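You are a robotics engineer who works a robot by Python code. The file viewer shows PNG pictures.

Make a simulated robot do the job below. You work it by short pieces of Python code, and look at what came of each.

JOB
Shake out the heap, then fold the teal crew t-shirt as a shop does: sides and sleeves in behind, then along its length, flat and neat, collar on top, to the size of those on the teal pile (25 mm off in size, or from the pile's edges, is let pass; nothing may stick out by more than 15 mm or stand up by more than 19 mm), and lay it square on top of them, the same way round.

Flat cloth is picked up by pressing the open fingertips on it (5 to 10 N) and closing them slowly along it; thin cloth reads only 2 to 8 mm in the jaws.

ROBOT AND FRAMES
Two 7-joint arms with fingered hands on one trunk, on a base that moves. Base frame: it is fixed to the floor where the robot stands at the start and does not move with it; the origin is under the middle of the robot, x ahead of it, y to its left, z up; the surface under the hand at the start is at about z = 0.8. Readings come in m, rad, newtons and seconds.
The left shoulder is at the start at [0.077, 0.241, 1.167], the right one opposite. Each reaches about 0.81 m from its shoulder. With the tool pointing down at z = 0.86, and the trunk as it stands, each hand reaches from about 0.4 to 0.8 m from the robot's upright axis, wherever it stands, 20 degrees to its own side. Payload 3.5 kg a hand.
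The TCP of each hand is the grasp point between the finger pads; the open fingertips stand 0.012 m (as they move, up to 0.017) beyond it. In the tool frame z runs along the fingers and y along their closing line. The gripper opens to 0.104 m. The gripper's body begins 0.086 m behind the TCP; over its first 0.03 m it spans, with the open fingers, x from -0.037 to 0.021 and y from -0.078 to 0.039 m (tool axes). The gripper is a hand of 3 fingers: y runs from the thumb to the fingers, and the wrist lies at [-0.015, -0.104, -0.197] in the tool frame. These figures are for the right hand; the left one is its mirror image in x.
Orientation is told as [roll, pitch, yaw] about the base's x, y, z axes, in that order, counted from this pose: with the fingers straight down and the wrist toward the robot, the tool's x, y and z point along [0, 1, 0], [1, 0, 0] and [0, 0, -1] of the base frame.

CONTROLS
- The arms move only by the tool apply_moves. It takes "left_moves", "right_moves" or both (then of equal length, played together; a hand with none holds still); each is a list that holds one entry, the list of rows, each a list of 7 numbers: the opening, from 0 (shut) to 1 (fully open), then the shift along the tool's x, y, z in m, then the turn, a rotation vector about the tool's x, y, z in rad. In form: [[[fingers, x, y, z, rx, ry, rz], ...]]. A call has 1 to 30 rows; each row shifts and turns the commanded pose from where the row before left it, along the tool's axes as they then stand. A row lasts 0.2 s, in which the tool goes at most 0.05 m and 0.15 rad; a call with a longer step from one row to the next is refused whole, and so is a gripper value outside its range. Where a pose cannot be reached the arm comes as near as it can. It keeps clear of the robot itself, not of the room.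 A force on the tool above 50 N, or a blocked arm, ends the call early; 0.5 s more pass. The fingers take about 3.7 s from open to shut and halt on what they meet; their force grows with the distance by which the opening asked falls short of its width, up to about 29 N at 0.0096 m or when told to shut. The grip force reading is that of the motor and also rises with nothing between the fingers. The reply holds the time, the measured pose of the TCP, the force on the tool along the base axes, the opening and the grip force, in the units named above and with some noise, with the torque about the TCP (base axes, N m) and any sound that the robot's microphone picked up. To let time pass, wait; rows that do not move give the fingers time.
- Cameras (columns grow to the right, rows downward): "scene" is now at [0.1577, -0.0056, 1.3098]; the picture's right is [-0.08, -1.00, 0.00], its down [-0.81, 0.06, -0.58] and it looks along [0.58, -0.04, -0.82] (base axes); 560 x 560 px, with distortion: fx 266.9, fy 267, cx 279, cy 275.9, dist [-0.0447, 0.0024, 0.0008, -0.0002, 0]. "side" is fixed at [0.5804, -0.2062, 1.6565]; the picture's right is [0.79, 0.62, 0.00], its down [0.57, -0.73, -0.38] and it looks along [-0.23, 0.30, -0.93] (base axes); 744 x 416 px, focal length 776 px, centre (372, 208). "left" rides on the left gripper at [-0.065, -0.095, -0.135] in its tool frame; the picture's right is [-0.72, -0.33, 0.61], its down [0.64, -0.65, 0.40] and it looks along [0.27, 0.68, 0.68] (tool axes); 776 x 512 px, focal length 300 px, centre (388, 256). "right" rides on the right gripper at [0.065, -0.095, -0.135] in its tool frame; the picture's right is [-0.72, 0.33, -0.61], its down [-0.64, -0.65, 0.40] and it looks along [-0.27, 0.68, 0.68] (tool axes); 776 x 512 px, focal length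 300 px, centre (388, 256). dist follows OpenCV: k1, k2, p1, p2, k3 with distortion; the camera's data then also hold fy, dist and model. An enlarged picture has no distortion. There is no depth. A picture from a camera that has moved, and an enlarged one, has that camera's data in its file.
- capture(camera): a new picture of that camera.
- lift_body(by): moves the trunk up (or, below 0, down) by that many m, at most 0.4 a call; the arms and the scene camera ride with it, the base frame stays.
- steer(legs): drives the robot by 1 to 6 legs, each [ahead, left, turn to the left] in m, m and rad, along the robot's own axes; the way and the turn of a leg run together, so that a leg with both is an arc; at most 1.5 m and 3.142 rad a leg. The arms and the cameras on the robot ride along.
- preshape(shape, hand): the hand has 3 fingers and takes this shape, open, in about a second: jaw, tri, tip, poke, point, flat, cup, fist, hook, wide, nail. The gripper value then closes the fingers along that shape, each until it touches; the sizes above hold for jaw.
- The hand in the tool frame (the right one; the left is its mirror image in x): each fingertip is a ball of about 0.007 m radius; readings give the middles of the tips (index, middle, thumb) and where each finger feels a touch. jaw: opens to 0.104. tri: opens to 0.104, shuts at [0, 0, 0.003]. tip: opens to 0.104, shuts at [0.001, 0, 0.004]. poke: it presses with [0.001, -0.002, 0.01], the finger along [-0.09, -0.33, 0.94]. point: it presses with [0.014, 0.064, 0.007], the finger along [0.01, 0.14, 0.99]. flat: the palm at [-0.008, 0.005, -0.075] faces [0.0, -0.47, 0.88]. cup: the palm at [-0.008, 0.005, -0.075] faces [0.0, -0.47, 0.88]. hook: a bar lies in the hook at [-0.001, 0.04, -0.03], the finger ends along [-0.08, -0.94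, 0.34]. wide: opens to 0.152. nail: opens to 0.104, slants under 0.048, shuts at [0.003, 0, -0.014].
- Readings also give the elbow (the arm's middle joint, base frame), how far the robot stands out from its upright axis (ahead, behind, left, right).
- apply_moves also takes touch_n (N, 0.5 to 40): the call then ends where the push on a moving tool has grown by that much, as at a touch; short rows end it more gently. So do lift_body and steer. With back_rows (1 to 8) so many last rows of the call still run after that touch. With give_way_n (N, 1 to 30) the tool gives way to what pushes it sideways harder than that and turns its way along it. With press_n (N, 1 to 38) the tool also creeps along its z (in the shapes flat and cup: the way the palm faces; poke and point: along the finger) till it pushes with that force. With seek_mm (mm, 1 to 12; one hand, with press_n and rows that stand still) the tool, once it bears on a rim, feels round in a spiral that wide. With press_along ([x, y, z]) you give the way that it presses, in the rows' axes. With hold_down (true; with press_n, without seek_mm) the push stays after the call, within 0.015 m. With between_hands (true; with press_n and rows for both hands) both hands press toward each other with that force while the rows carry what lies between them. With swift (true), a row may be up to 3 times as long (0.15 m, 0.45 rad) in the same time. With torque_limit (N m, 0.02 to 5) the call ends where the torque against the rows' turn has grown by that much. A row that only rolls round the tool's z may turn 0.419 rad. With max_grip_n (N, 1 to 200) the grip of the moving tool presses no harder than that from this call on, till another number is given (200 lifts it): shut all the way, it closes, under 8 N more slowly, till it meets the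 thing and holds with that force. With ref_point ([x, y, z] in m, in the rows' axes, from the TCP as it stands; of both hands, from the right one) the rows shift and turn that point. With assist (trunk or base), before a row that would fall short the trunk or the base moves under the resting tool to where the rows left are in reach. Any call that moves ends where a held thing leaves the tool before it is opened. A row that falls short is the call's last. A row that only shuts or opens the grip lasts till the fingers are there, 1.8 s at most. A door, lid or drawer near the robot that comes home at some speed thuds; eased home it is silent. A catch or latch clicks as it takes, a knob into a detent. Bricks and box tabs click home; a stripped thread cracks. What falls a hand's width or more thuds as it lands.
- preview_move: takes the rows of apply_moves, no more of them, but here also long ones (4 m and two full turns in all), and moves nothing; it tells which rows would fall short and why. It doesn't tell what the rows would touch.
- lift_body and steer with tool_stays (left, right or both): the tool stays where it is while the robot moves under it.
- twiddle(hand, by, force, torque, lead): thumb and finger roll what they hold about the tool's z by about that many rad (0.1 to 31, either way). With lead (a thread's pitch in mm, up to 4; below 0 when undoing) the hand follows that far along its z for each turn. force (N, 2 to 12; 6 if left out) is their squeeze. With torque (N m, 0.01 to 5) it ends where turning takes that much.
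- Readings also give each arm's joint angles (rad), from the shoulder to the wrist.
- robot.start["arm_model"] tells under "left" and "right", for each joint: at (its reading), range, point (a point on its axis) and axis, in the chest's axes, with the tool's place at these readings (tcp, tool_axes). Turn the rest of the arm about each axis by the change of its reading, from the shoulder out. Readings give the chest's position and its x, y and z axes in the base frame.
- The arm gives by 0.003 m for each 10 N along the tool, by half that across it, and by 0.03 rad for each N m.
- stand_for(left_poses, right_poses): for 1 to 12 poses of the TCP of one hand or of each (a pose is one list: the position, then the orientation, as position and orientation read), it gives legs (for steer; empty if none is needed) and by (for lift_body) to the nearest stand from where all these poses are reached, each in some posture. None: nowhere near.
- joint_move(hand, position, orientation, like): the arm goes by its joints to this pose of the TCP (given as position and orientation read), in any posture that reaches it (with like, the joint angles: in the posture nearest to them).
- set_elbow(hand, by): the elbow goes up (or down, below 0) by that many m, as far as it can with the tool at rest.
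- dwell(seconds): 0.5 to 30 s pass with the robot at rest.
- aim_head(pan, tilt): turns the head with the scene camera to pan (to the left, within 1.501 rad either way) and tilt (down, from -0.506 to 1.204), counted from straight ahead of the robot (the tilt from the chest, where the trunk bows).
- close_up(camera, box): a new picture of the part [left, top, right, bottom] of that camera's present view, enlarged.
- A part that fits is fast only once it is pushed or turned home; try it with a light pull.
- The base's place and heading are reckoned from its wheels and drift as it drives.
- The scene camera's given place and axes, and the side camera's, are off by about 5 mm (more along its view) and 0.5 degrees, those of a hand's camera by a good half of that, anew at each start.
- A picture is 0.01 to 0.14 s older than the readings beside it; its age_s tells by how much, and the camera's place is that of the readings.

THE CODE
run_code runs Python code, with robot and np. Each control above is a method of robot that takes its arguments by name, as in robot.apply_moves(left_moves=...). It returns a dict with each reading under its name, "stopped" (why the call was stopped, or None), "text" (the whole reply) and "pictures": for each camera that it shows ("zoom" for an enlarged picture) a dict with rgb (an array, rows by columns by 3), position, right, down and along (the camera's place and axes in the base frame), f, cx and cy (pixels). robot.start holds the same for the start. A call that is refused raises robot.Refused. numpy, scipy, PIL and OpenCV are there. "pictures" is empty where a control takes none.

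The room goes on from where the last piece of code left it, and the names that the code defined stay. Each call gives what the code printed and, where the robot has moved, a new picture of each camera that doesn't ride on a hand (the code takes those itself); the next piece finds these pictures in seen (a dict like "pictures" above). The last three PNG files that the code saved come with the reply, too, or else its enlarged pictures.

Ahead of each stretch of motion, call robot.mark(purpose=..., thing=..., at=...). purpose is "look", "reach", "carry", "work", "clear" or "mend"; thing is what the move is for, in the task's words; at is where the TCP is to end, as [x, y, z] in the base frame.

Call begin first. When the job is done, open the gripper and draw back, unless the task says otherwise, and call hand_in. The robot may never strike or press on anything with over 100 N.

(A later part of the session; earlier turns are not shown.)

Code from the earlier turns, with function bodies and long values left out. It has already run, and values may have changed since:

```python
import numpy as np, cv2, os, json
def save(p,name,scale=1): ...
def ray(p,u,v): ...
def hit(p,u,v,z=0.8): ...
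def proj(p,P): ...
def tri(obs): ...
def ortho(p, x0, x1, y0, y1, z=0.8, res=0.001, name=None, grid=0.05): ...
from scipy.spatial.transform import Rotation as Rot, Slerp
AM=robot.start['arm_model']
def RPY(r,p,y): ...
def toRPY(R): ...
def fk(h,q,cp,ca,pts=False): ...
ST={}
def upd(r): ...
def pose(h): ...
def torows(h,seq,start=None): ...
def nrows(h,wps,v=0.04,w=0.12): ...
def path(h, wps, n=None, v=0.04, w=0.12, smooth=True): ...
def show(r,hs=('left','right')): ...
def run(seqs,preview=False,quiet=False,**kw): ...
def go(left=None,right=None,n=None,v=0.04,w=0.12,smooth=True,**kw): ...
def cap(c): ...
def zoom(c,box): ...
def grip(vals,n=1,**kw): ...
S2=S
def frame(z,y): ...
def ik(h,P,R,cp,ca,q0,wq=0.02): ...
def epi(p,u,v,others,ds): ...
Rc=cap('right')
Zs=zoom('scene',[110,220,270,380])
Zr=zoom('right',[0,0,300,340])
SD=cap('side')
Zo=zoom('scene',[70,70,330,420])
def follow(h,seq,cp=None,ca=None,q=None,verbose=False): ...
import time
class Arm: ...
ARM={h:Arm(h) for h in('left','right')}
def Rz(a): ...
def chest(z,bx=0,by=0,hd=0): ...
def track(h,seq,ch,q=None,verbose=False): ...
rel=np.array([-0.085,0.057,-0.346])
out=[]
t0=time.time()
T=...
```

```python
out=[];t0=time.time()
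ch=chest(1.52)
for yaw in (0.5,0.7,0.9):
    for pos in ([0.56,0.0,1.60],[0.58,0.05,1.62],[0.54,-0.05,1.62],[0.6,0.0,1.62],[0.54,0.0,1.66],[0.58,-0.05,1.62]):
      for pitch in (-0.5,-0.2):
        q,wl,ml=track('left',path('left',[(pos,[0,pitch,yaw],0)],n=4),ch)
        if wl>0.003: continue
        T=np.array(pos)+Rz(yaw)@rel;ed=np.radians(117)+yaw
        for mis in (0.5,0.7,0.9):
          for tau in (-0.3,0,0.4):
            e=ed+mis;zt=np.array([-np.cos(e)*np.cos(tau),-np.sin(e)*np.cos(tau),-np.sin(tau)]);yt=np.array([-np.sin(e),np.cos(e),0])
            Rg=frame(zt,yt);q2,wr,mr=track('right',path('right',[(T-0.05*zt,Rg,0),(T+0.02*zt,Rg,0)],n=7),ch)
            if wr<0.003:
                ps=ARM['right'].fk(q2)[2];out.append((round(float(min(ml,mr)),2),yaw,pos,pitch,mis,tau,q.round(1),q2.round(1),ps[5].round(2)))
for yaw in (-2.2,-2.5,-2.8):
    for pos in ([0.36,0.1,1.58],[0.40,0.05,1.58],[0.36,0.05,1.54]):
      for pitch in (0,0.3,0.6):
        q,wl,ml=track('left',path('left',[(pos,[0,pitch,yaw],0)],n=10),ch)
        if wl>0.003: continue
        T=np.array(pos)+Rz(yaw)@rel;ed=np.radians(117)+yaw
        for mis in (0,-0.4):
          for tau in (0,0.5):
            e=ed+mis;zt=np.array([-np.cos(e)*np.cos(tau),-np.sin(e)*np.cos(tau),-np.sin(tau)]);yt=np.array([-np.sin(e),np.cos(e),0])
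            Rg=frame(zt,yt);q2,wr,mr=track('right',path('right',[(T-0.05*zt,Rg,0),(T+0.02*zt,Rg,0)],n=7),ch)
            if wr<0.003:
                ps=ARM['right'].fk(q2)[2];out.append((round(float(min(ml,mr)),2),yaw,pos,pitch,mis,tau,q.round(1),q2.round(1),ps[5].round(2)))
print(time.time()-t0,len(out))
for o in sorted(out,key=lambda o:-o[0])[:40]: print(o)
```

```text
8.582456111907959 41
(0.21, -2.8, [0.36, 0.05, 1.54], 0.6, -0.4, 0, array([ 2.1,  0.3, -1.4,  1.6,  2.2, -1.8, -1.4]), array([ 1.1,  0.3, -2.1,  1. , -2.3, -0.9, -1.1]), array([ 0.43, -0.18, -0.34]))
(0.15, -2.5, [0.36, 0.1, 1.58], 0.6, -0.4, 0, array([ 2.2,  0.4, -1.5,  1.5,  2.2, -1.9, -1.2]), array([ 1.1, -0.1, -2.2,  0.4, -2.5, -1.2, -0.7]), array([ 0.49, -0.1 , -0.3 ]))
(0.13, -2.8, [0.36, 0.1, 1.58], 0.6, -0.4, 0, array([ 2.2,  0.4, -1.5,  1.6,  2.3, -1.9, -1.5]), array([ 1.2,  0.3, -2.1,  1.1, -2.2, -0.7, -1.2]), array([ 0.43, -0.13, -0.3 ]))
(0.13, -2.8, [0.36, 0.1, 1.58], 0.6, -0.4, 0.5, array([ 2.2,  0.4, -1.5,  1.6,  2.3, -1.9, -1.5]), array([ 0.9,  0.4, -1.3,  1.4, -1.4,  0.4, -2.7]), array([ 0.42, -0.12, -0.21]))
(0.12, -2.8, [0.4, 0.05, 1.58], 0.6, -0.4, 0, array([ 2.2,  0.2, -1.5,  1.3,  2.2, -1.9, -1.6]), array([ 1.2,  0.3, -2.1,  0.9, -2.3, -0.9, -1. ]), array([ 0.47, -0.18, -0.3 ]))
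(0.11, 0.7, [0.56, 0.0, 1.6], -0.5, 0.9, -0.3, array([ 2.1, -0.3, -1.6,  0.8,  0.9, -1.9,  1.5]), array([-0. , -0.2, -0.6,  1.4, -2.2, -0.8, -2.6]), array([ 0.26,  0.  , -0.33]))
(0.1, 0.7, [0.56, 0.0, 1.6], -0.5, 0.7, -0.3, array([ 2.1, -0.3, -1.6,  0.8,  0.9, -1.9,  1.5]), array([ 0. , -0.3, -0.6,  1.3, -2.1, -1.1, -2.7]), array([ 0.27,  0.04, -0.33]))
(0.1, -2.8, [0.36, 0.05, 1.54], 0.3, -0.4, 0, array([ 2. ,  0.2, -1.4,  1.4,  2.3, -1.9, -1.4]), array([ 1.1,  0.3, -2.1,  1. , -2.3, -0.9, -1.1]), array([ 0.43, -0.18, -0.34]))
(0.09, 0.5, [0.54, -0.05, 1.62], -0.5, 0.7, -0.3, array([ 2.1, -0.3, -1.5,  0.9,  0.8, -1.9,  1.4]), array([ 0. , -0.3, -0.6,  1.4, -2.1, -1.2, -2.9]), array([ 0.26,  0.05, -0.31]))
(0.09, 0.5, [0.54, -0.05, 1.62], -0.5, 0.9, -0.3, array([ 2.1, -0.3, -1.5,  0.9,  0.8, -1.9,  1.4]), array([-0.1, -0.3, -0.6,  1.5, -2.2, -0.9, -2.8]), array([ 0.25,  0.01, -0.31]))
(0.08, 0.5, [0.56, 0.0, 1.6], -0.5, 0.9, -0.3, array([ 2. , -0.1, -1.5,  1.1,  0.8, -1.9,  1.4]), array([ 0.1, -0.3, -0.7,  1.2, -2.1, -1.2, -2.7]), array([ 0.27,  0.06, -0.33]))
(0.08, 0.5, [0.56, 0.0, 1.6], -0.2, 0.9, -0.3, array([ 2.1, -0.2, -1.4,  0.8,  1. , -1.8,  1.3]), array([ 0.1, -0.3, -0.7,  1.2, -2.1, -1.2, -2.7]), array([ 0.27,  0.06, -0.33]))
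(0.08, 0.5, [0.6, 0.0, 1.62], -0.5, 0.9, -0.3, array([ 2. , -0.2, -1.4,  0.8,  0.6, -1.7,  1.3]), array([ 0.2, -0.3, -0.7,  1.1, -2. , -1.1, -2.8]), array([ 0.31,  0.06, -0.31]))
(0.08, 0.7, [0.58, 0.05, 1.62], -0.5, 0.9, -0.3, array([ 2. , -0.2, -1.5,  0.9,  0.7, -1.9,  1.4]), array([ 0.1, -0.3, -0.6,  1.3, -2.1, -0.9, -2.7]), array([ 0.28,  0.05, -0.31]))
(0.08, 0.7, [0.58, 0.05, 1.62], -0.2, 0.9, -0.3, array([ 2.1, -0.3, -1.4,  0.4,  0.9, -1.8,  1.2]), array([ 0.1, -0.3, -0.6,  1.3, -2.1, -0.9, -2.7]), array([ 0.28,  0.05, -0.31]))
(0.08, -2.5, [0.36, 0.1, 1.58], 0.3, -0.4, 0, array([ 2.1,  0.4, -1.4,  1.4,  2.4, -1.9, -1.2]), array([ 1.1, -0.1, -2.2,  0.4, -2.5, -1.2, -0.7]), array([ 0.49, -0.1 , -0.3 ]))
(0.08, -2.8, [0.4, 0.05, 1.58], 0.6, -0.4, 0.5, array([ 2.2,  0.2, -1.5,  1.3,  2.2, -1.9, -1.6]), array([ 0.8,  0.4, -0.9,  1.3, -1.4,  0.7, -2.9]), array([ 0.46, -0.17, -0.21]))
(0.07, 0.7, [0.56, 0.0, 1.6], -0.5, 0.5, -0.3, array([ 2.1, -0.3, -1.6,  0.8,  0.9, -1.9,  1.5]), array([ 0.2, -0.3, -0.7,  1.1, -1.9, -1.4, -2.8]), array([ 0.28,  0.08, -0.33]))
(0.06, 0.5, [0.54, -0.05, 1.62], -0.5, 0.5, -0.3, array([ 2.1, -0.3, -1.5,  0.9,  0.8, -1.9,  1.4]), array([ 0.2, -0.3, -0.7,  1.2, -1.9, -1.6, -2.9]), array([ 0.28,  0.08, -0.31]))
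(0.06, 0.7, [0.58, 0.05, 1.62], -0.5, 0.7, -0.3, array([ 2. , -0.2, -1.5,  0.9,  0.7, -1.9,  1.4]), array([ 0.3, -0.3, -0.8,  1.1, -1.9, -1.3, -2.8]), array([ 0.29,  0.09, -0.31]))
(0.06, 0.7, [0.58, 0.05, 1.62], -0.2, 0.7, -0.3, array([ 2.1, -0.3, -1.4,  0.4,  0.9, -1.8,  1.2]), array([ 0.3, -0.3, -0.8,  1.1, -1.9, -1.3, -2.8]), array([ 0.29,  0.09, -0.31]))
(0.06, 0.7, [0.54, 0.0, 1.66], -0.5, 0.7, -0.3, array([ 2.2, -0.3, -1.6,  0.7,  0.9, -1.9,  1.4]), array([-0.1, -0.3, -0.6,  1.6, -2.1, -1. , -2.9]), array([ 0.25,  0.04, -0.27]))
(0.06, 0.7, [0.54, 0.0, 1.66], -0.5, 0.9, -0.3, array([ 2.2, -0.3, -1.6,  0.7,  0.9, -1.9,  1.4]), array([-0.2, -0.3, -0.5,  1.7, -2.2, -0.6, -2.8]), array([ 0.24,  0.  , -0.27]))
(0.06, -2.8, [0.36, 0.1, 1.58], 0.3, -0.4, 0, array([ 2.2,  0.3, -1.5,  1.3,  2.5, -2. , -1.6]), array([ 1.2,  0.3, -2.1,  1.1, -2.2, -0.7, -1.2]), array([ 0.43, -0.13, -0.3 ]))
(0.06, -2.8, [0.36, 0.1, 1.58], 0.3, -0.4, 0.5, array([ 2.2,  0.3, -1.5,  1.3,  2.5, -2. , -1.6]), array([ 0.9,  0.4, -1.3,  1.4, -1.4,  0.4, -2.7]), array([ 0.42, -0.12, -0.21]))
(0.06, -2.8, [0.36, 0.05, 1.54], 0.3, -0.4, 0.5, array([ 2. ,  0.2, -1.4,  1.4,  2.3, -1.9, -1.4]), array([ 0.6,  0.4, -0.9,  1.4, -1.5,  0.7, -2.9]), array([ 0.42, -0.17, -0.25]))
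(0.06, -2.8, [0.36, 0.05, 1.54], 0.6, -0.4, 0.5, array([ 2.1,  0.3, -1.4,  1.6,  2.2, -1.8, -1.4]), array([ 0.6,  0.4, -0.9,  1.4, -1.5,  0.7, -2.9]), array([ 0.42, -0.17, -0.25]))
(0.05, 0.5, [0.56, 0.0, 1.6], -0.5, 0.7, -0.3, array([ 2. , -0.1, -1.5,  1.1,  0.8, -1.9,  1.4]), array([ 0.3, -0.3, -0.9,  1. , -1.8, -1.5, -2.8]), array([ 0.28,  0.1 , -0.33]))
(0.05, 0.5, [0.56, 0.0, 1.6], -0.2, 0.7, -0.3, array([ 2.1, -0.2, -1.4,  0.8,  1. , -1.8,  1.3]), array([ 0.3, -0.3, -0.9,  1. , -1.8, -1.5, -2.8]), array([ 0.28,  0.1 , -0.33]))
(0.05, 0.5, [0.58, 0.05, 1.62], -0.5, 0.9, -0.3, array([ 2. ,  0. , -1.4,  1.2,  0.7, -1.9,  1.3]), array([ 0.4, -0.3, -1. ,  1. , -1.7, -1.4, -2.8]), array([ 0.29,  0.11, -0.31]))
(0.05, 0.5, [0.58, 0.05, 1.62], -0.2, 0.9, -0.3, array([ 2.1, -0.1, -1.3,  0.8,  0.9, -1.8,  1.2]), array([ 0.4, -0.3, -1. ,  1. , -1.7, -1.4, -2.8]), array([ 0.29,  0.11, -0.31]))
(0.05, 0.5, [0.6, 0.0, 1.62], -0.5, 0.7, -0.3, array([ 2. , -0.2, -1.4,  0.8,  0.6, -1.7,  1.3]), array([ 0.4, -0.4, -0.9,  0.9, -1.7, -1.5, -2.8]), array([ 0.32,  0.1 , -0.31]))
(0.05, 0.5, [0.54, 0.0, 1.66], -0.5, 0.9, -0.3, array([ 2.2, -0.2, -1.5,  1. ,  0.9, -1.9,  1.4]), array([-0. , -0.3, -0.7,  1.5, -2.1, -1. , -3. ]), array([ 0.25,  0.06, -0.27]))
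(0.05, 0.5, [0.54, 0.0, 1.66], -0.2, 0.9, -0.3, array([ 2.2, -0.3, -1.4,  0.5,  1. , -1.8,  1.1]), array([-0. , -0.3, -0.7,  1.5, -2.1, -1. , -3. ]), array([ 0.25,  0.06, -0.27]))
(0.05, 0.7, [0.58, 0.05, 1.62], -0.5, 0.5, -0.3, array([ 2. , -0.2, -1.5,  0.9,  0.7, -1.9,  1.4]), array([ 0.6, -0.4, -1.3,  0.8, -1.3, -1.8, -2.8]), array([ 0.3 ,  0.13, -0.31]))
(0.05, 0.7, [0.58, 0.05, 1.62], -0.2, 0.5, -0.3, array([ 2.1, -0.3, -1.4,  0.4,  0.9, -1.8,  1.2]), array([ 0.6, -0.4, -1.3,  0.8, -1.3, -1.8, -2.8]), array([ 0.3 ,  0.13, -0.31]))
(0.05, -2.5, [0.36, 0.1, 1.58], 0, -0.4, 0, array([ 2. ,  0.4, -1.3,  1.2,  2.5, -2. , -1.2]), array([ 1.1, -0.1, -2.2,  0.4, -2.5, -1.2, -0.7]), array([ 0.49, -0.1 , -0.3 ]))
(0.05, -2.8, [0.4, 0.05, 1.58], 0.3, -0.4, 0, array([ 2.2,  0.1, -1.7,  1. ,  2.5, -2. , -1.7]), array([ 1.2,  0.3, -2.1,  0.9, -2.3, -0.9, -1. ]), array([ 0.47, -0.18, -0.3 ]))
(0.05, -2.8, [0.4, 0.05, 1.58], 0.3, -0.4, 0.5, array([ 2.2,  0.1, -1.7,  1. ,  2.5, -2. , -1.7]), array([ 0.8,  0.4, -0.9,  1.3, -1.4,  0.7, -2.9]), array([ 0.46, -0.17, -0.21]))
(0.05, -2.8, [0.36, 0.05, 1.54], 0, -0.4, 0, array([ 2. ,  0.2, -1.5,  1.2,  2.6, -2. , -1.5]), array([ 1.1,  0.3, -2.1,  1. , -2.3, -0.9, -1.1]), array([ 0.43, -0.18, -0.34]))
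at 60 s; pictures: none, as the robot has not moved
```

```python
for pos,yaw,pitch,mis,tau in [([0.56,0.0,1.60],0.7,-0.5,0.8,-0.3),([0.58,0.02,1.63],0.7,-0.5,0.8,-0.3),([0.58,0.02,1.63],0.7,-0.5,0.8,-0.6),([0.58,0.05,1.62],0.85,-0.5,0.7,-0.4)]:
    T=np.array(pos)+Rz(yaw)@rel;e=np.radians(117)+yaw+mis
    zt=np.array([-np.cos(e)*np.cos(tau),-np.sin(e)*np.cos(tau),-np.sin(tau)]);yt=np.array([-np.sin(e),np.cos(e),0]);Rg=frame(zt,yt)
    print(pos,yaw,mis,tau,T,zt)
    a=path('left',[(pos,[0,pitch,yaw],0)],n=16);a+= [a[-1]]*4
    b=path('right',[(T-0.06*zt,Rg,0.7)],n=16);b+=[(T+s*zt,Rg,0.7) for s in(-0.04,-0.02,0,0.025)]
    run({'left':a,'right':b},preview=True)
```

```text
[0.56, 0.0, 1.6] 0.7 0.8 -0.3 [ 0.4583 -0.0112  1.254 ] [0.8798 0.3724 0.2955]
preview 20 rows: every row is in reach
left fingertips at the last pose, as now bent (base frame): [[0.569, 0.001, 1.6], [0.558, 0.011, 1.6], [0.556, -0.003, 1.597]]
right fingertips at the last pose, as now bent (base frame): [[0.496, -0.033, 1.268], [0.5, -0.031, 1.252], [0.469, 0.033, 1.262]]
[0.58, 0.02, 1.63] 0.7 0.8 -0.3 [0.4783 0.0088 1.284 ] [0.8798 0.3724 0.2955]
preview 20 rows: right hand would fall short: row 9, 10, 11, 12, 13, 14, 15, 16, 17, 18, 19, 20 (row 9: the arm would meet the robot's body; short by 0.005 m and 0.052 rad; another posture of the arm reaches the last pose; with assist the robot looks for a place from which the rows are in reach)
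left fingertips at the last pose, as now bent (base frame): [[0.589, 0.021, 1.63], [0.578, 0.031, 1.63], [0.577, 0.017, 1.627]]
right fingertips at the last pose, as now bent (base frame): [[0.516, -0.013, 1.298], [0.52, -0.011, 1.282], [0.489, 0.053, 1.293]]
[0.58, 0.02, 1.63] 0.7 0.8 -0.6 [0.4783 0.0088 1.284 ] [0.76   0.3217 0.5646]
preview 20 rows: every row is in reach
left fingertips at the last pose, as now bent (base frame): [[0.589, 0.021, 1.63], [0.578, 0.031, 1.63], [0.577, 0.017, 1.627]]
right fingertips at the last pose, as now bent (base frame): [[0.511, -0.015, 1.305], [0.519, -0.011, 1.291], [0.485, 0.051, 1.3]]
[0.58, 0.05, 1.62] 0.85 0.7 -0.4 [0.4811 0.0238 1.274 ] [0.8292 0.401  0.3894]
preview 20 rows: every row is in reach
left fingertips at the last pose, as now bent (base frame): [[0.589, 0.052, 1.62], [0.576, 0.061, 1.62], [0.577, 0.047, 1.617]]
right fingertips at the last pose, as now bent (base frame): [[0.518, 0.003, 1.291], [0.524, 0.006, 1.275], [0.488, 0.068, 1.285]]
at 60 s; pictures: scene, side
```

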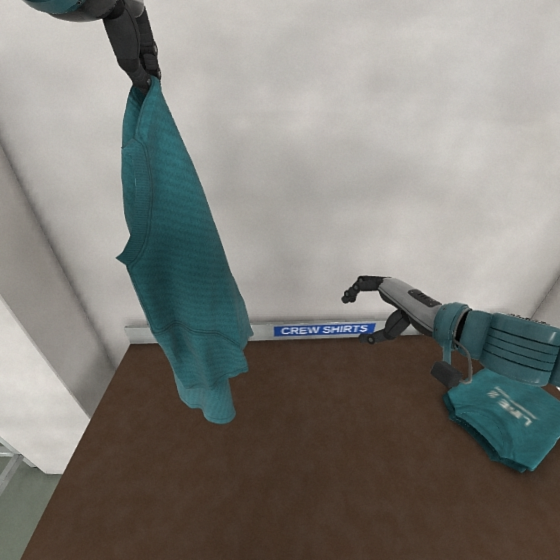

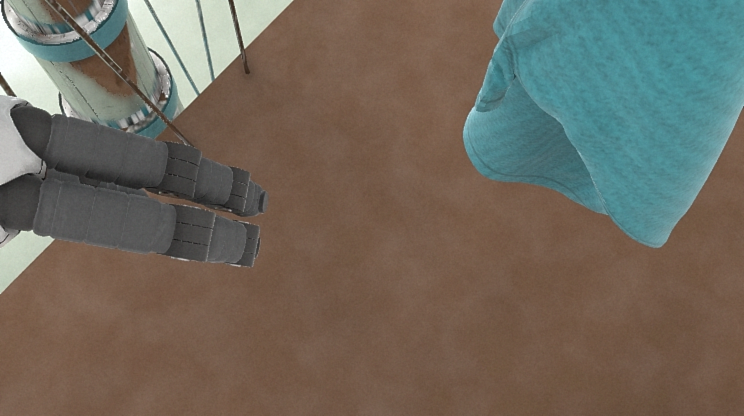

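```python
pos,yaw,pitch,mis,tau=[0.58,0.04,1.615],0.85,-0.5,0.7,-0.4
T=np.array(pos)+Rz(yaw)@rel;e=np.radians(117)+yaw+mis
zt=np.array([-np.cos(e)*np.cos(tau),-np.sin(e)*np.cos(tau),-np.sin(tau)]);yt=np.array([-np.sin(e),np.cos(e),0]);RgR=frame(zt,yt)
a=path('left',[(pos,[0,pitch,yaw],0)],n=16);b=path('right',[(T-0.07*zt+0.005*yt,RgR,0.6)],n=16)
r=run({'left':a,'right':b},preview=True)
if 'every row is in reach' in r['text']:
    robot.mark(purpose='reach',thing='teal crew t-shirt (left shoulder)',at=list(T))
    run({'left':a,'right':b})
    upd(robot.dwell(seconds=2.0))
    S=cap('scene');u=proj(S,T);Zs=zoom('scene',[u[0]-80,u[1]-100,u[0]+80,u[1]+60]);save(Zs,'a.png',1.8)
    Rc=cap('right');save(Rc,'b.png',1.3);SD=cap('side')
```

```text
preview 16 rows: every row is in reach
left fingertips at the last pose, as now bent (base frame): [[0.589, 0.043, 1.615], [0.576, 0.051, 1.615], [0.577, 0.037, 1.612]]
right fingertips at the last pose, as now bent (base frame): [[0.441, -0.049, 1.249], [0.447, -0.046, 1.233], [0.411, 0.015, 1.243]]
t 65.1 stopped: None
left [0.5791, 0.0401, 1.616] [0.0, -0.497, 0.846] F [0.5, 0.4, -1.5] w 0.0011 gf 29.0 q [2.023, -0.408, -1.44, 0.412, 0.583, -1.857, 1.309]
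right [0.4246, -0.019, 1.2415] [1.976, 0.004, -1.119] F [0.4, 2.2, 1.3] w 0.0614 gf 0.1 q [0.326, 0.122, -1.325, 1.384, -1.553, -1.543, -2.655]
  > left joints allow a turn about the tool's z of: [1.92, 0.0]
  > right joints allow a turn about the tool's z of: [6.283, -1.047]
at 68 s; pictures: scene, side, a.png, b.png
```

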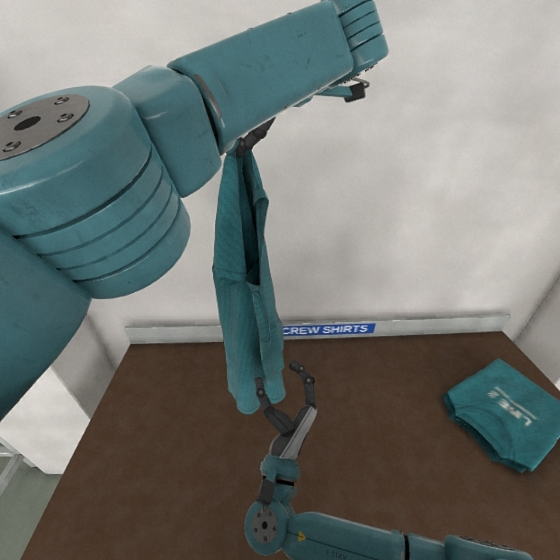

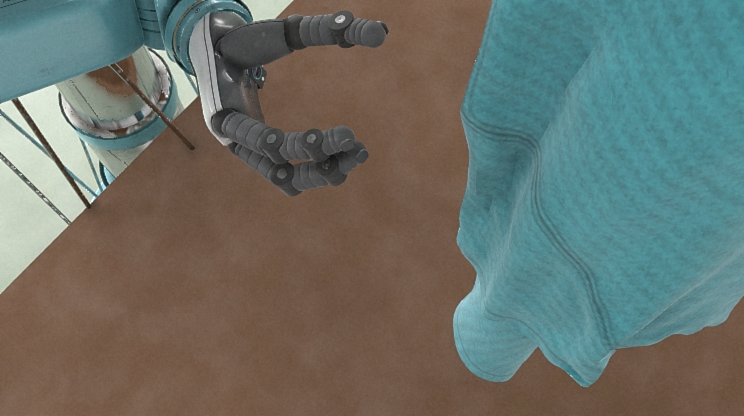

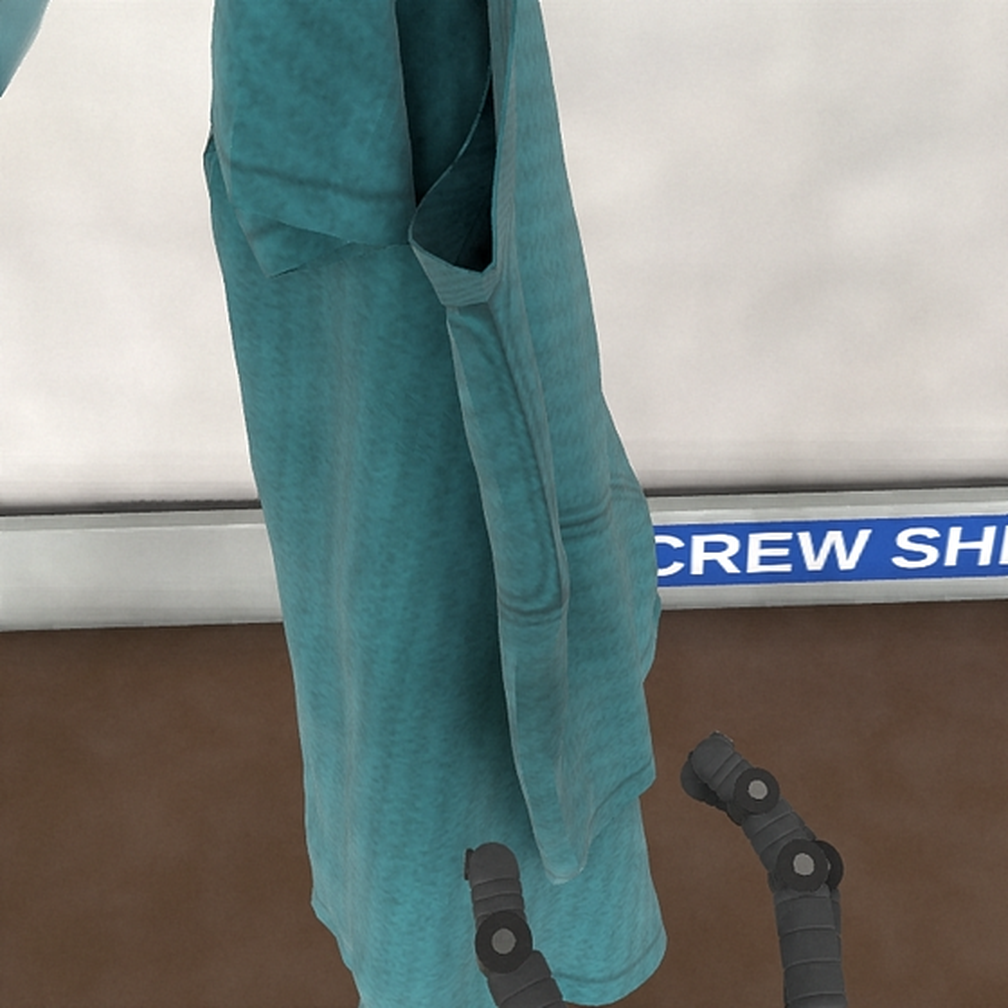

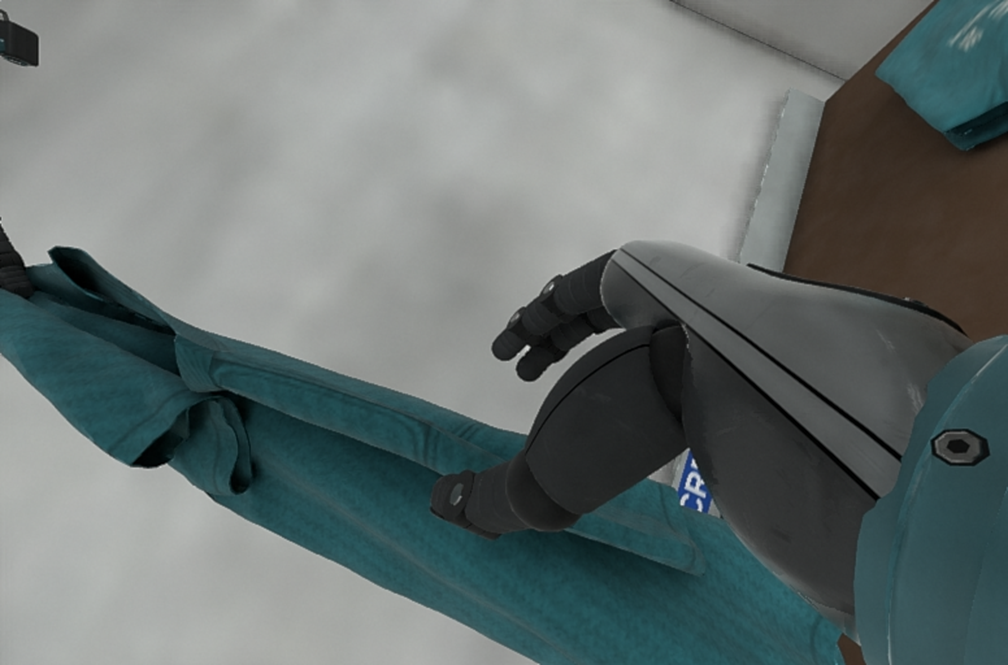

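```python
T,res=tri([(Zs,556/1.8,608/1.8),(Rc,424/1.3,428/1.3),(SD,462,113)]);print(T,res)
N,res=tri([(Zs,480/1.8,305/1.8),(Rc,215/1.3,368/1.3)]);print(N,res)
M,res=tri([(Zs,590/1.8,520/1.8),(Rc,470/1.3,428/1.3),(SD,530,142)]);print('armhole pt',M,res)
P,R=pose('right');print('tool',R.T@(T-P),R.T@(N-P),R.T@(M-P))
d=(N-T)/np.linalg.norm(N-T);inw=(M-T);inw-=d*(inw@d);inw/=np.linalg.norm(inw);print(d,inw,R.T@inw)
g=T+0.02*d+0.02*inw;print(g,R.T@(g-P))
go(right=[(g-0.03*R[:,2],R,0.55),(g,R,0.5)],v=0.018,preview=True);
```

```text
[ 0.4869 -0.0024  1.2691] [0.0015 0.0041 0.0027]
[0.4904 0.0188 1.3949] [0.0032 0.0032]
armhole pt [ 0.5309 -0.0079  1.2575] [0.0108 0.0124 0.0156]
tool [0.0007 0.0127 0.0687] [ 0.1117 -0.0051  0.1293] [-0.0244  0.0369  0.0984]
[0.0276 0.1661 0.9857] [ 0.9966 -0.0817 -0.0142] [-0.3479  0.5103  0.7865]
[ 0.5074 -0.0008  1.2885] [0.0111 0.0201 0.0939]
preview 6 rows: every row is in reach
right fingertips at the last pose, as now bent (base frame): [[0.525, -0.034, 1.296], [0.531, -0.031, 1.28], [0.493, 0.036, 1.29]]
at 69 s; pictures: scene, side
```

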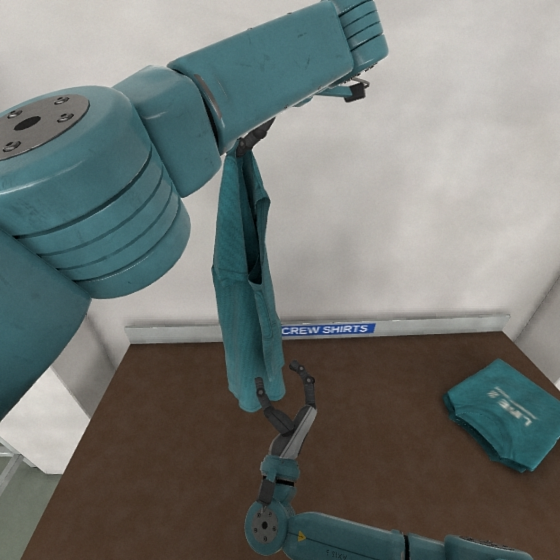

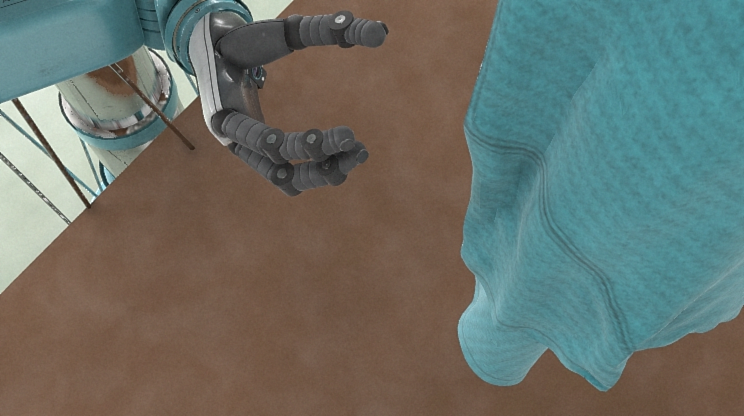

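```python
g=np.array([0.508,-0.003,1.289])
robot.mark(purpose='reach',thing='teal crew t-shirt (left shoulder)',at=list(g))
go(right=[(g-np.array([0.04,0.004,0.015]),R,0.55),(g,R,0.45)],v=0.018)
Zs=zoom('scene',[u[0]-60,u[1]-70,u[0]+60,u[1]+50]);save(Zs,'a.png',1.6)
Zr=zoom('right',[200,200,500,420]);save(Zr,'b.png',1.3);SD=cap('side')
```

```text
t 70.8 stopped: None
right [0.5078, -0.0028, 1.2888] [1.972, 0.002, -1.117] F [0.1, 2.7, 1.0] w 0.0474 gf 0.0 q [0.49, 0.038, -1.218, 1.288, -1.447, -1.396, -2.702]
  > right joints allow a turn about the tool's z of: [6.283, -0.873]
at 72 s; pictures: scene, side, a.png, b.png
```

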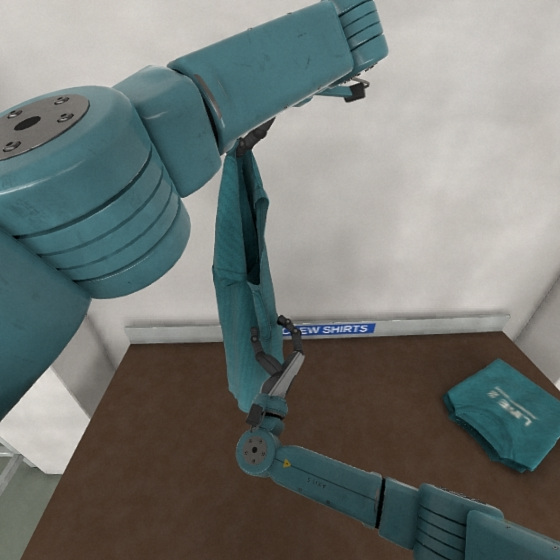

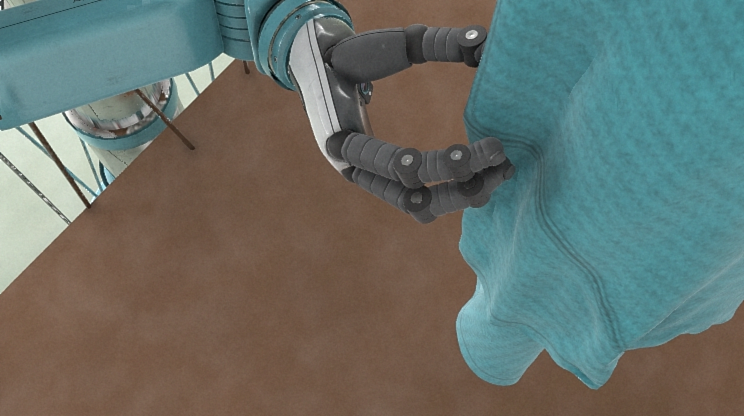

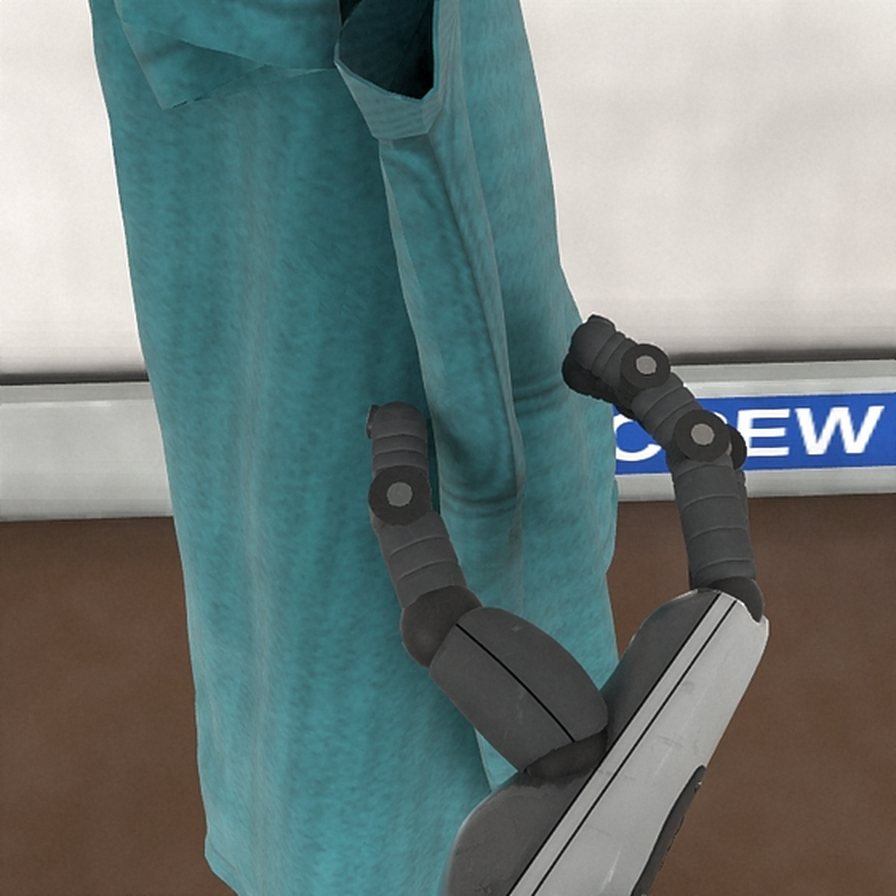

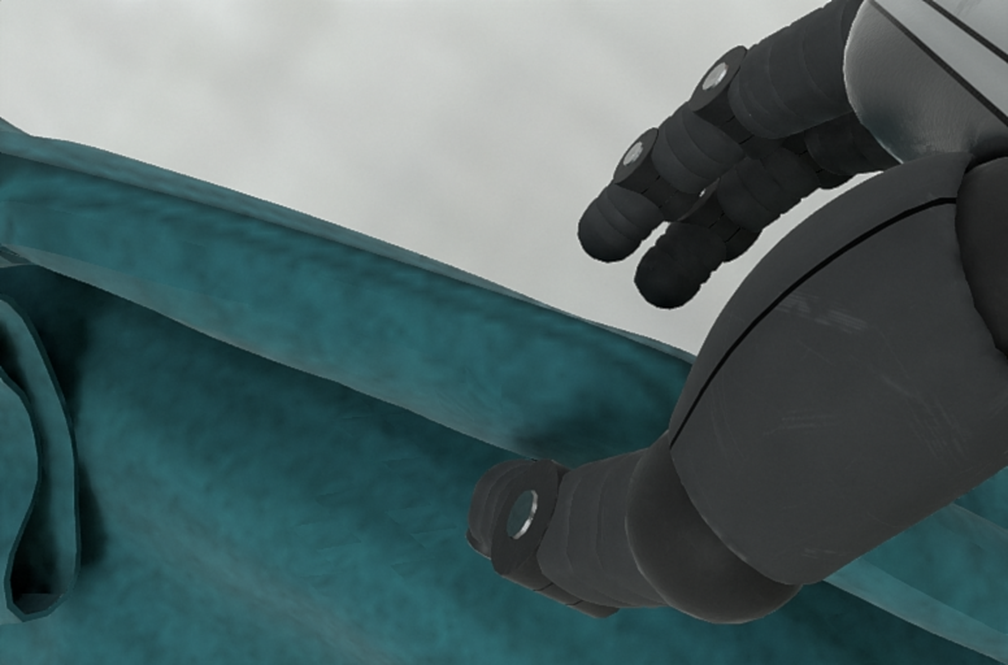

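```python
robot.mark(purpose='work',thing='teal crew t-shirt (pinch left shoulder)',at=list(g))
P,R=pose('right');p2=P+np.array([0.003,0.003,0.0])
run({'right':[(P+(p2-P)*s,R,g_) for s,g_ in [(0.5,0.33),(1,0.2),(1,0.08),(1,0.0),(1,0.0)]]})
Zs=zoom('scene',[u[0]-60,u[1]-70,u[0]+60,u[1]+50]);save(Zs,'a.png',1.6)
Zr=zoom('right',[200,200,500,420]);save(Zr,'b.png',1.3)
qL0=np.array([1.4,0.8,-1.1,2.0,1.0,-1.5,1.2]);qR0=np.array([1.3,0.7,-1.1,2.0,-2.2,1.5,-2.0])
def okpose(h,P,R,ch,q0):
    c,C=ch;q,e,ps=ARM[h].ik(C.T@(np.array(P)-c),C.T@R,q0,it=30,mg=0.08)
    return e<0.002 and ps[5][0]>0.24 and q[1]>-0.15
for hd in (0,0.35,0.6,0.85):
  for D in (0.48,0.54):
    for cz,z,pit in ((1.35,1.4,-0.6),(1.2,1.15,-0.5),(1.17,0.85,-0.5)):
      ch=chest(cz,0,0,hd);s=''
      for y in np.arange(0.7,-0.3,-0.05):
        l=okpose('left',[D-0.175,y,z],RPY(0,pit,max(0.8,hd)),ch,qL0);r_=okpose('right',[D+0.175,y,z],RPY(0,pit,max(0.8,hd+0.3)),ch,qR0)
        s+='#' if l and r_ else 'l' if l else 'r' if r_ else '.'
      print(hd,D,cz,z,s)
```

```text
t 74.1 stopped: None
right [0.511, 0.0001, 1.2885] [1.972, 0.002, -1.117] F [0.6, 1.9, 1.1] w 0.0044 gf 29.3 q [0.497, 0.024, -1.216, 1.265, -1.447, -1.393, -2.693]
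  > left_mean force: [0.36, 0.44, -1.63]
  > right_mean force: [0.6, 1.84, 1.17]
  > right joints allow a turn about the tool's z of: [6.283, -1.047]
0 0.48 1.35 1.4 ...........rr.......
0 0.48 1.2 1.15 ...........rrrr.....
0 0.48 1.17 0.85 ...........rrrrrrrrr
0 0.54 1.35 1.4 ....................
0 0.54 1.2 1.15 ....................
0 0.54 1.17 0.85 .............rrrrrrr
0.35 0.48 1.35 1.4 llll....rrrrrrrr....
0.35 0.48 1.2 1.15 lll....rrrrrrrrr....
0.35 0.48 1.17 0.85 lllll......rrrrrrrrr
0.35 0.54 1.35 1.4 lllllll..rrrrr......
0.35 0.54 1.2 1.15 llllll..rrrrrrr.....
0.35 0.54 1.17 0.85 llllllll.rrrrrrrrrrr
0.6 0.48 1.35 1.4 llllllrrrrrrrrr.....
0.6 0.48 1.2 1.15 lllll#rrrrrrrrr.....
0.6 0.48 1.17 0.85 lllllll..rrrrrrrrr..
0.6 0.54 1.35 1.4 llllllllrrrrr.......
0.6 0.54 1.2 1.15 lllllll#rrrrrr......
0.6 0.54 1.17 0.85 lllllll##rrrrrrrrrrr
0.85 0.48 1.35 1.4 llllll#rrrr.........
0.85 0.48 1.2 1.15 lllll##rrrr.........
0.85 0.48 1.17 0.85 lllll###rrrrrr......
0.85 0.54 1.35 1.4 llllllll............
0.85 0.54 1.2 1.15 llllllll............
0.85 0.54 1.17 0.85 llllll###rrrrrr.....
at 75 s; pictures: scene, side, a.png, b.png
```

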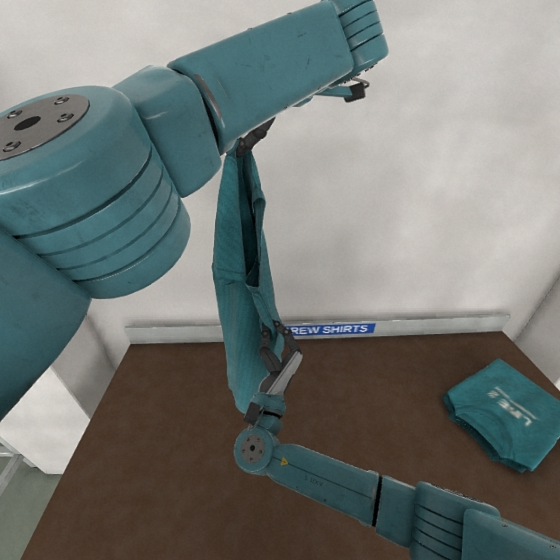

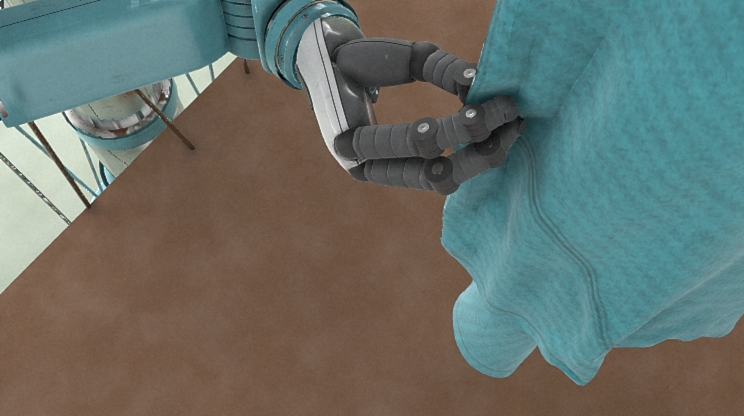

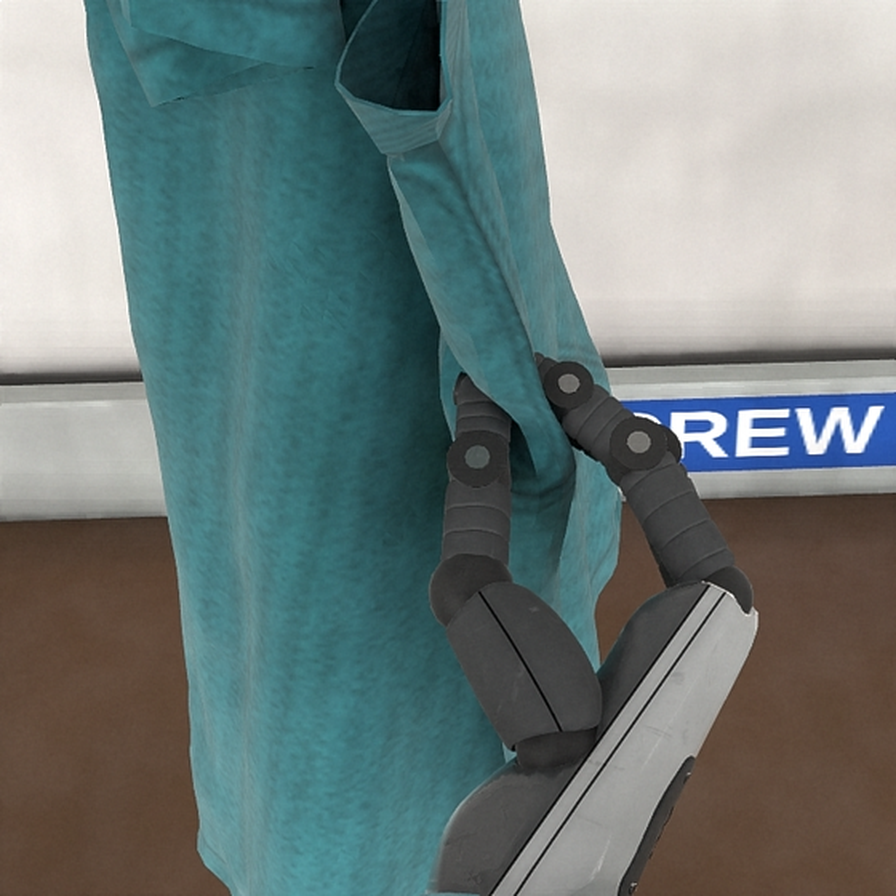

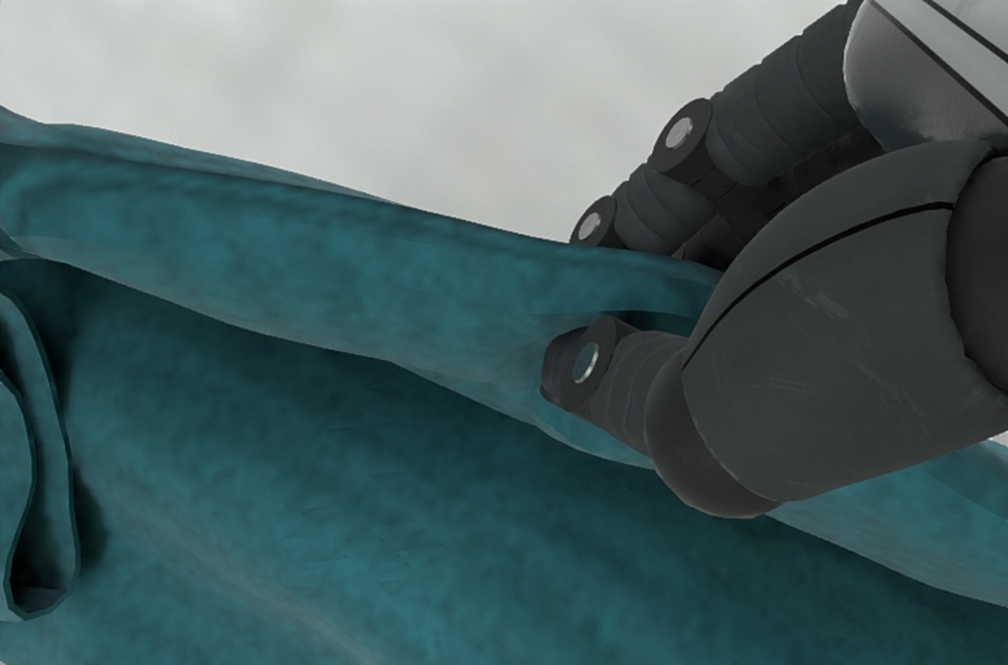

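```python
ys=np.arange(0.6,-0.35,-0.05);print(np.round(ys,2))
for hd in (0,0.3,0.5,0.7):
  for D in (0.50,0.55):
    for cz,z,pl,pr_ in ((1.35,1.42,-0.3,-0.7),(1.2,1.15,0,-0.5),(1.17,0.83,0,-0.5)):
      ch=chest(cz,0,0,hd);s=''
      for y in ys:
        l=okpose('left',[D-0.175,y,z],RPY(0,pl,0.2),ch,qL0);r_=okpose('right',[D+0.175,y,z],RPY(0,pr_,1.1),ch,qR0)
        s+='#' if l and r_ else 'l' if l else 'r' if r_ else '.'
      print(hd,D,cz,z,s)
```

```text
[ 0.6   0.55  0.5   0.45  0.4   0.35  0.3   0.25  0.2   0.15  0.1   0.05
 -0.   -0.05 -0.1  -0.15 -0.2  -0.25 -0.3 ]
0 0.5 1.35 1.42 ...................
0 0.5 1.2 1.15 ................r.r
0 0.5 1.17 0.83 ...........rrrrrr..
0 0.55 1.35 1.42 ...................
0 0.55 1.2 1.15 ...................
0 0.55 1.17 0.83 ...................
0.3 0.5 1.35 1.42 lll................
0.3 0.5 1.2 1.15 lllll.............r
0.3 0.5 1.17 0.83 lllllll#rrrrrrrrrrr
0.3 0.55 1.35 1.42 llllll.............
0.3 0.55 1.2 1.15 llllllll...........
0.3 0.55 1.17 0.83 lllllllll##rrrrrr..
0.5 0.5 1.35 1.42 llllll.............
0.5 0.5 1.2 1.15 llllll#rr......rrr.
0.5 0.5 1.17 0.83 llllll###rrrrrrrrrr
0.5 0.55 1.35 1.42 llllllll...........
0.5 0.55 1.2 1.15 lllllllll......rrrr
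0.5 0.55 1.17 0.83 lllllll####rrrrrrr.
0.7 0.5 1.35 1.42 lllll##rr..........
0.7 0.5 1.2 1.15 llll####r..........
0.7 0.5 1.17 0.83 llll#####rrrrrr....
0.7 0.55 1.35 1.42 llllllll...........
0.7 0.55 1.2 1.15 lllllllll.....r....
0.7 0.55 1.17 0.83 lllll#####rrrrrr...
at 75 s; pictures: none, as the robot has not moved
```

```python
for uv in [(62,472),(40,470),(0,440),(20,458)]: print('floor',uv,hit(S2,*uv,z=0))
for uv in [(130,345),(62,475),(20,560),(503,332)]: print('table',uv,hit(S2,*uv,z=0.8))
PL,RL=pose('left');PR,RR=pose('right');print(np.linalg.norm(PL-PR))
# end: hand line turned 43 deg so that a base turn of 0.75 rad makes it run along x
hd=0.75
Cn=Rz(-hd)@np.array([0.50,0.31,0]);ax=Rz(-hd)@np.array([1,0,0]);print(Cn,ax)
sep=0.33
PLe=Cn-ax*sep/2+[0,0,1.58];PRe=Cn+ax*sep/2+[0,0,1.58];print(PLe,PRe)
RLe=RPY(0,-0.45,-0.05);RRe=RPY(0,-0.7,0.6)
n=22;a=[];b=[]
rel0=PR-PL;rel1=PRe-PLe
u0=rel0/np.linalg.norm(rel0);u1=rel1/np.linalg.norm(rel1);rv=np.cross(u0,u1);rv=rv/np.linalg.norm(rv)*np.arccos(u0@u1)
sl=Slerp([0,1],Rot.from_matrix([RL,RLe]));sr=Slerp([0,1],Rot.from_matrix([RR,RRe]))
for i in range(1,n+1):
    s=i/n;pl_=PL+(PLe-PL)*s
    rad=np.interp(s,[0,0.15,0.8,1],[np.linalg.norm(rel0),0.315,0.315,sep])
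    pr2=pl_+rad*Rot.from_rotvec(rv*s).apply(u0)
    a.append((pl_,sl(s).as_matrix(),0));b.append((pr2,sr(s).as_matrix(),0))
run({'left':a,'right':b},preview=True)
track('right',b[::3],chest(1.52),verbose=True);
```

```text
floor (62, 472) [0.7073 1.1722 0.    ]
floor (40, 470) [0.7178 1.3057 0.    ]
floor (0, 440) [0.8828 1.6683 0.    ]
floor (20, 458) [0.7806 1.467  0.    ]
table (130, 345) [0.9069 0.6016 0.8   ]
table (62, 475) [0.4141 0.6115 0.8   ]
table (20, 560) [0.229  0.6136 0.8   ]
table (503, 332) [ 0.8891 -1.0891  0.8   ]
0.3367749545319544
[ 0.5772 -0.114   0.    ] [ 0.7317 -0.6816  0.    ]
[ 0.4564 -0.0015  1.58  ] [ 0.6979 -0.2265  1.58  ]
preview 22 rows: every row is in reach
left fingertips at the last pose, as now bent (base frame): [[0.464, -0.009, 1.579], [0.463, 0.007, 1.579], [0.454, -0.002, 1.577]]
right fingertips at the last pose, as now bent (base frame): [[0.7, -0.218, 1.582], [0.709, -0.232, 1.582], [0.697, -0.227, 1.577]]
[ 0.52 -0.02  1.29] [ 0.52  0.12 -1.22  1.34 -1.42 -1.34 -2.76] 0.0 wrist(chest) [ 0.32 -0.01 -0.32] elbow [ 0.18 -0.25 -0.26]
[ 0.56 -0.07  1.31] [ 0.64  0.37 -1.26  1.48 -1.32 -1.17 -2.9 ] 0.0 wrist(chest) [ 0.35 -0.1  -0.29] elbow [ 0.2  -0.32 -0.23]
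[ 0.6  -0.11  1.33] [ 0.84  0.59 -1.4   1.53 -1.21 -1.01 -2.95] 0.0 wrist(chest) [ 0.39 -0.18 -0.26] elbow [ 0.22 -0.38 -0.17]
[ 0.63 -0.15  1.36] [ 1.16  0.75 -1.66  1.53 -1.12 -0.85 -2.95] 0.0 wrist(chest) [ 0.43 -0.25 -0.21] elbow [ 0.24 -0.42 -0.1 ]
[ 0.66 -0.19  1.4 ] [ 1.44  0.83 -1.82  1.48 -1.15 -0.6  -2.93] 0.0 wrist(chest) [ 0.46 -0.3  -0.14] elbow [ 0.24 -0.44 -0.04]
[ 0.68 -0.21  1.46] [ 1.66  0.85 -1.88  1.39 -1.41 -0.29 -2.76] 0.0 wrist(chest) [ 0.49 -0.34 -0.05] elbow [ 0.24 -0.45  0.01]
[ 0.69 -0.22  1.52] [ 2.08  0.68 -2.37  1.22 -2.   -0.31 -2.01] 0.0 wrist(chest) [ 0.51 -0.36  0.05] elbow [ 0.25 -0.42  0.1 ]
[ 0.7  -0.23  1.58] [ 2.22  0.51 -2.52  0.95 -2.69 -0.48 -1.31] 0.0 wrist(chest) [ 0.53 -0.36  0.15] elbow [ 0.25 -0.37  0.15]
at 77 s; pictures: scene, side
```

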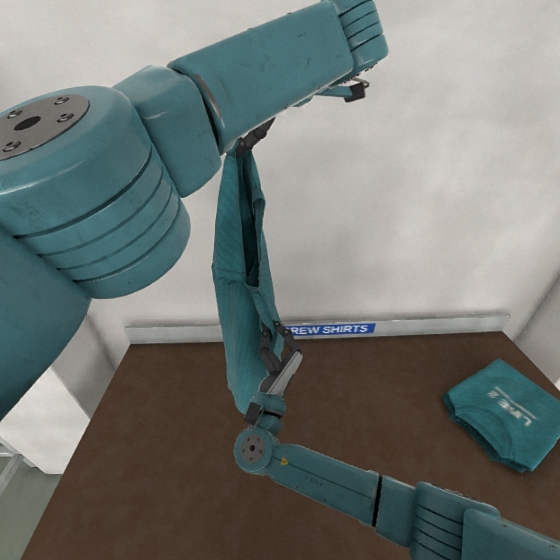

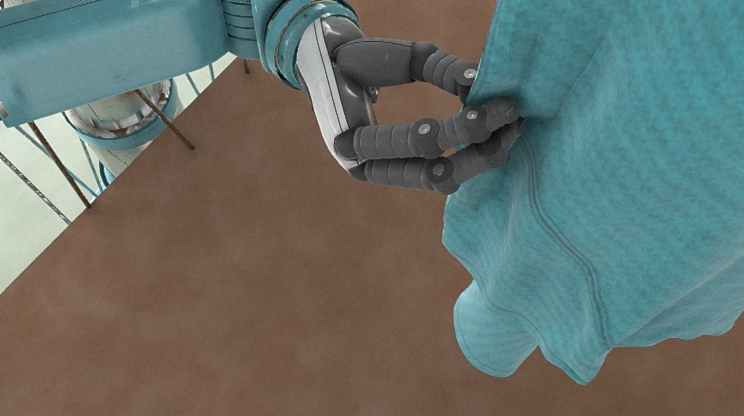

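```python
n=26
b=path('right',[([0.48,-0.16,1.37],[0.4,-0.6,0.3],0),(PRe,RRe,0)],n=n)
a=path('left',[([0.55,0.04,1.60],[0,-0.48,0.4],0),(PLe,RLe,0)],n=n)
# keep the hands no farther apart than the shoulders
a=[(pa,Ra,0) for pa,Ra,_ in a]
dd=[float(np.linalg.norm(x[0]-y[0])) for x,y in zip(a,b)];print(np.round(dd,3))
b=[((pa+(pb-pa)*np.clip(d_,0.30,0.337)/d_),Rb,0) for (pa,_,_),(pb,Rb,_),d_ in zip(a,b,dd)]
r=run({'left':a,'right':b},preview=True)
if 'every row is in reach' in r['text']:
    robot.mark(purpose='work',thing='teal crew t-shirt (spread by the shoulders)',at=list(PRe))
    run({'left':a,'right':b})
    S=cap('scene');save(S,'a.png',1.8)
    save(cap('left'),'b.png');save(cap('right'),'c.png')
```

```text
[0.332 0.328 0.324 0.32  0.317 0.314 0.311 0.309 0.307 0.306 0.305 0.304
 0.303 0.301 0.298 0.296 0.289 0.275 0.262 0.255 0.253 0.258 0.269 0.285
 0.306 0.33 ]
preview 26 rows: right hand would fall short: row 12, 13, 14, 15, 16, 17 (row 12: joint 3, 7 at its end (1 is at the shoulder); short by 0.011 m and 0.105 rad; another posture of the arm reaches the last pose; with assist the robot looks for a place from which the rows are in reach)
left fingertips at the last pose, as now bent (base frame): [[0.465, -0.009, 1.579], [0.463, 0.008, 1.579], [0.454, -0.002, 1.577]]
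right fingertips at the last pose, as now bent (base frame): [[0.7, -0.218, 1.581], [0.71, -0.233, 1.582], [0.697, -0.228, 1.577]]
at 80 s; pictures: scene, side
```

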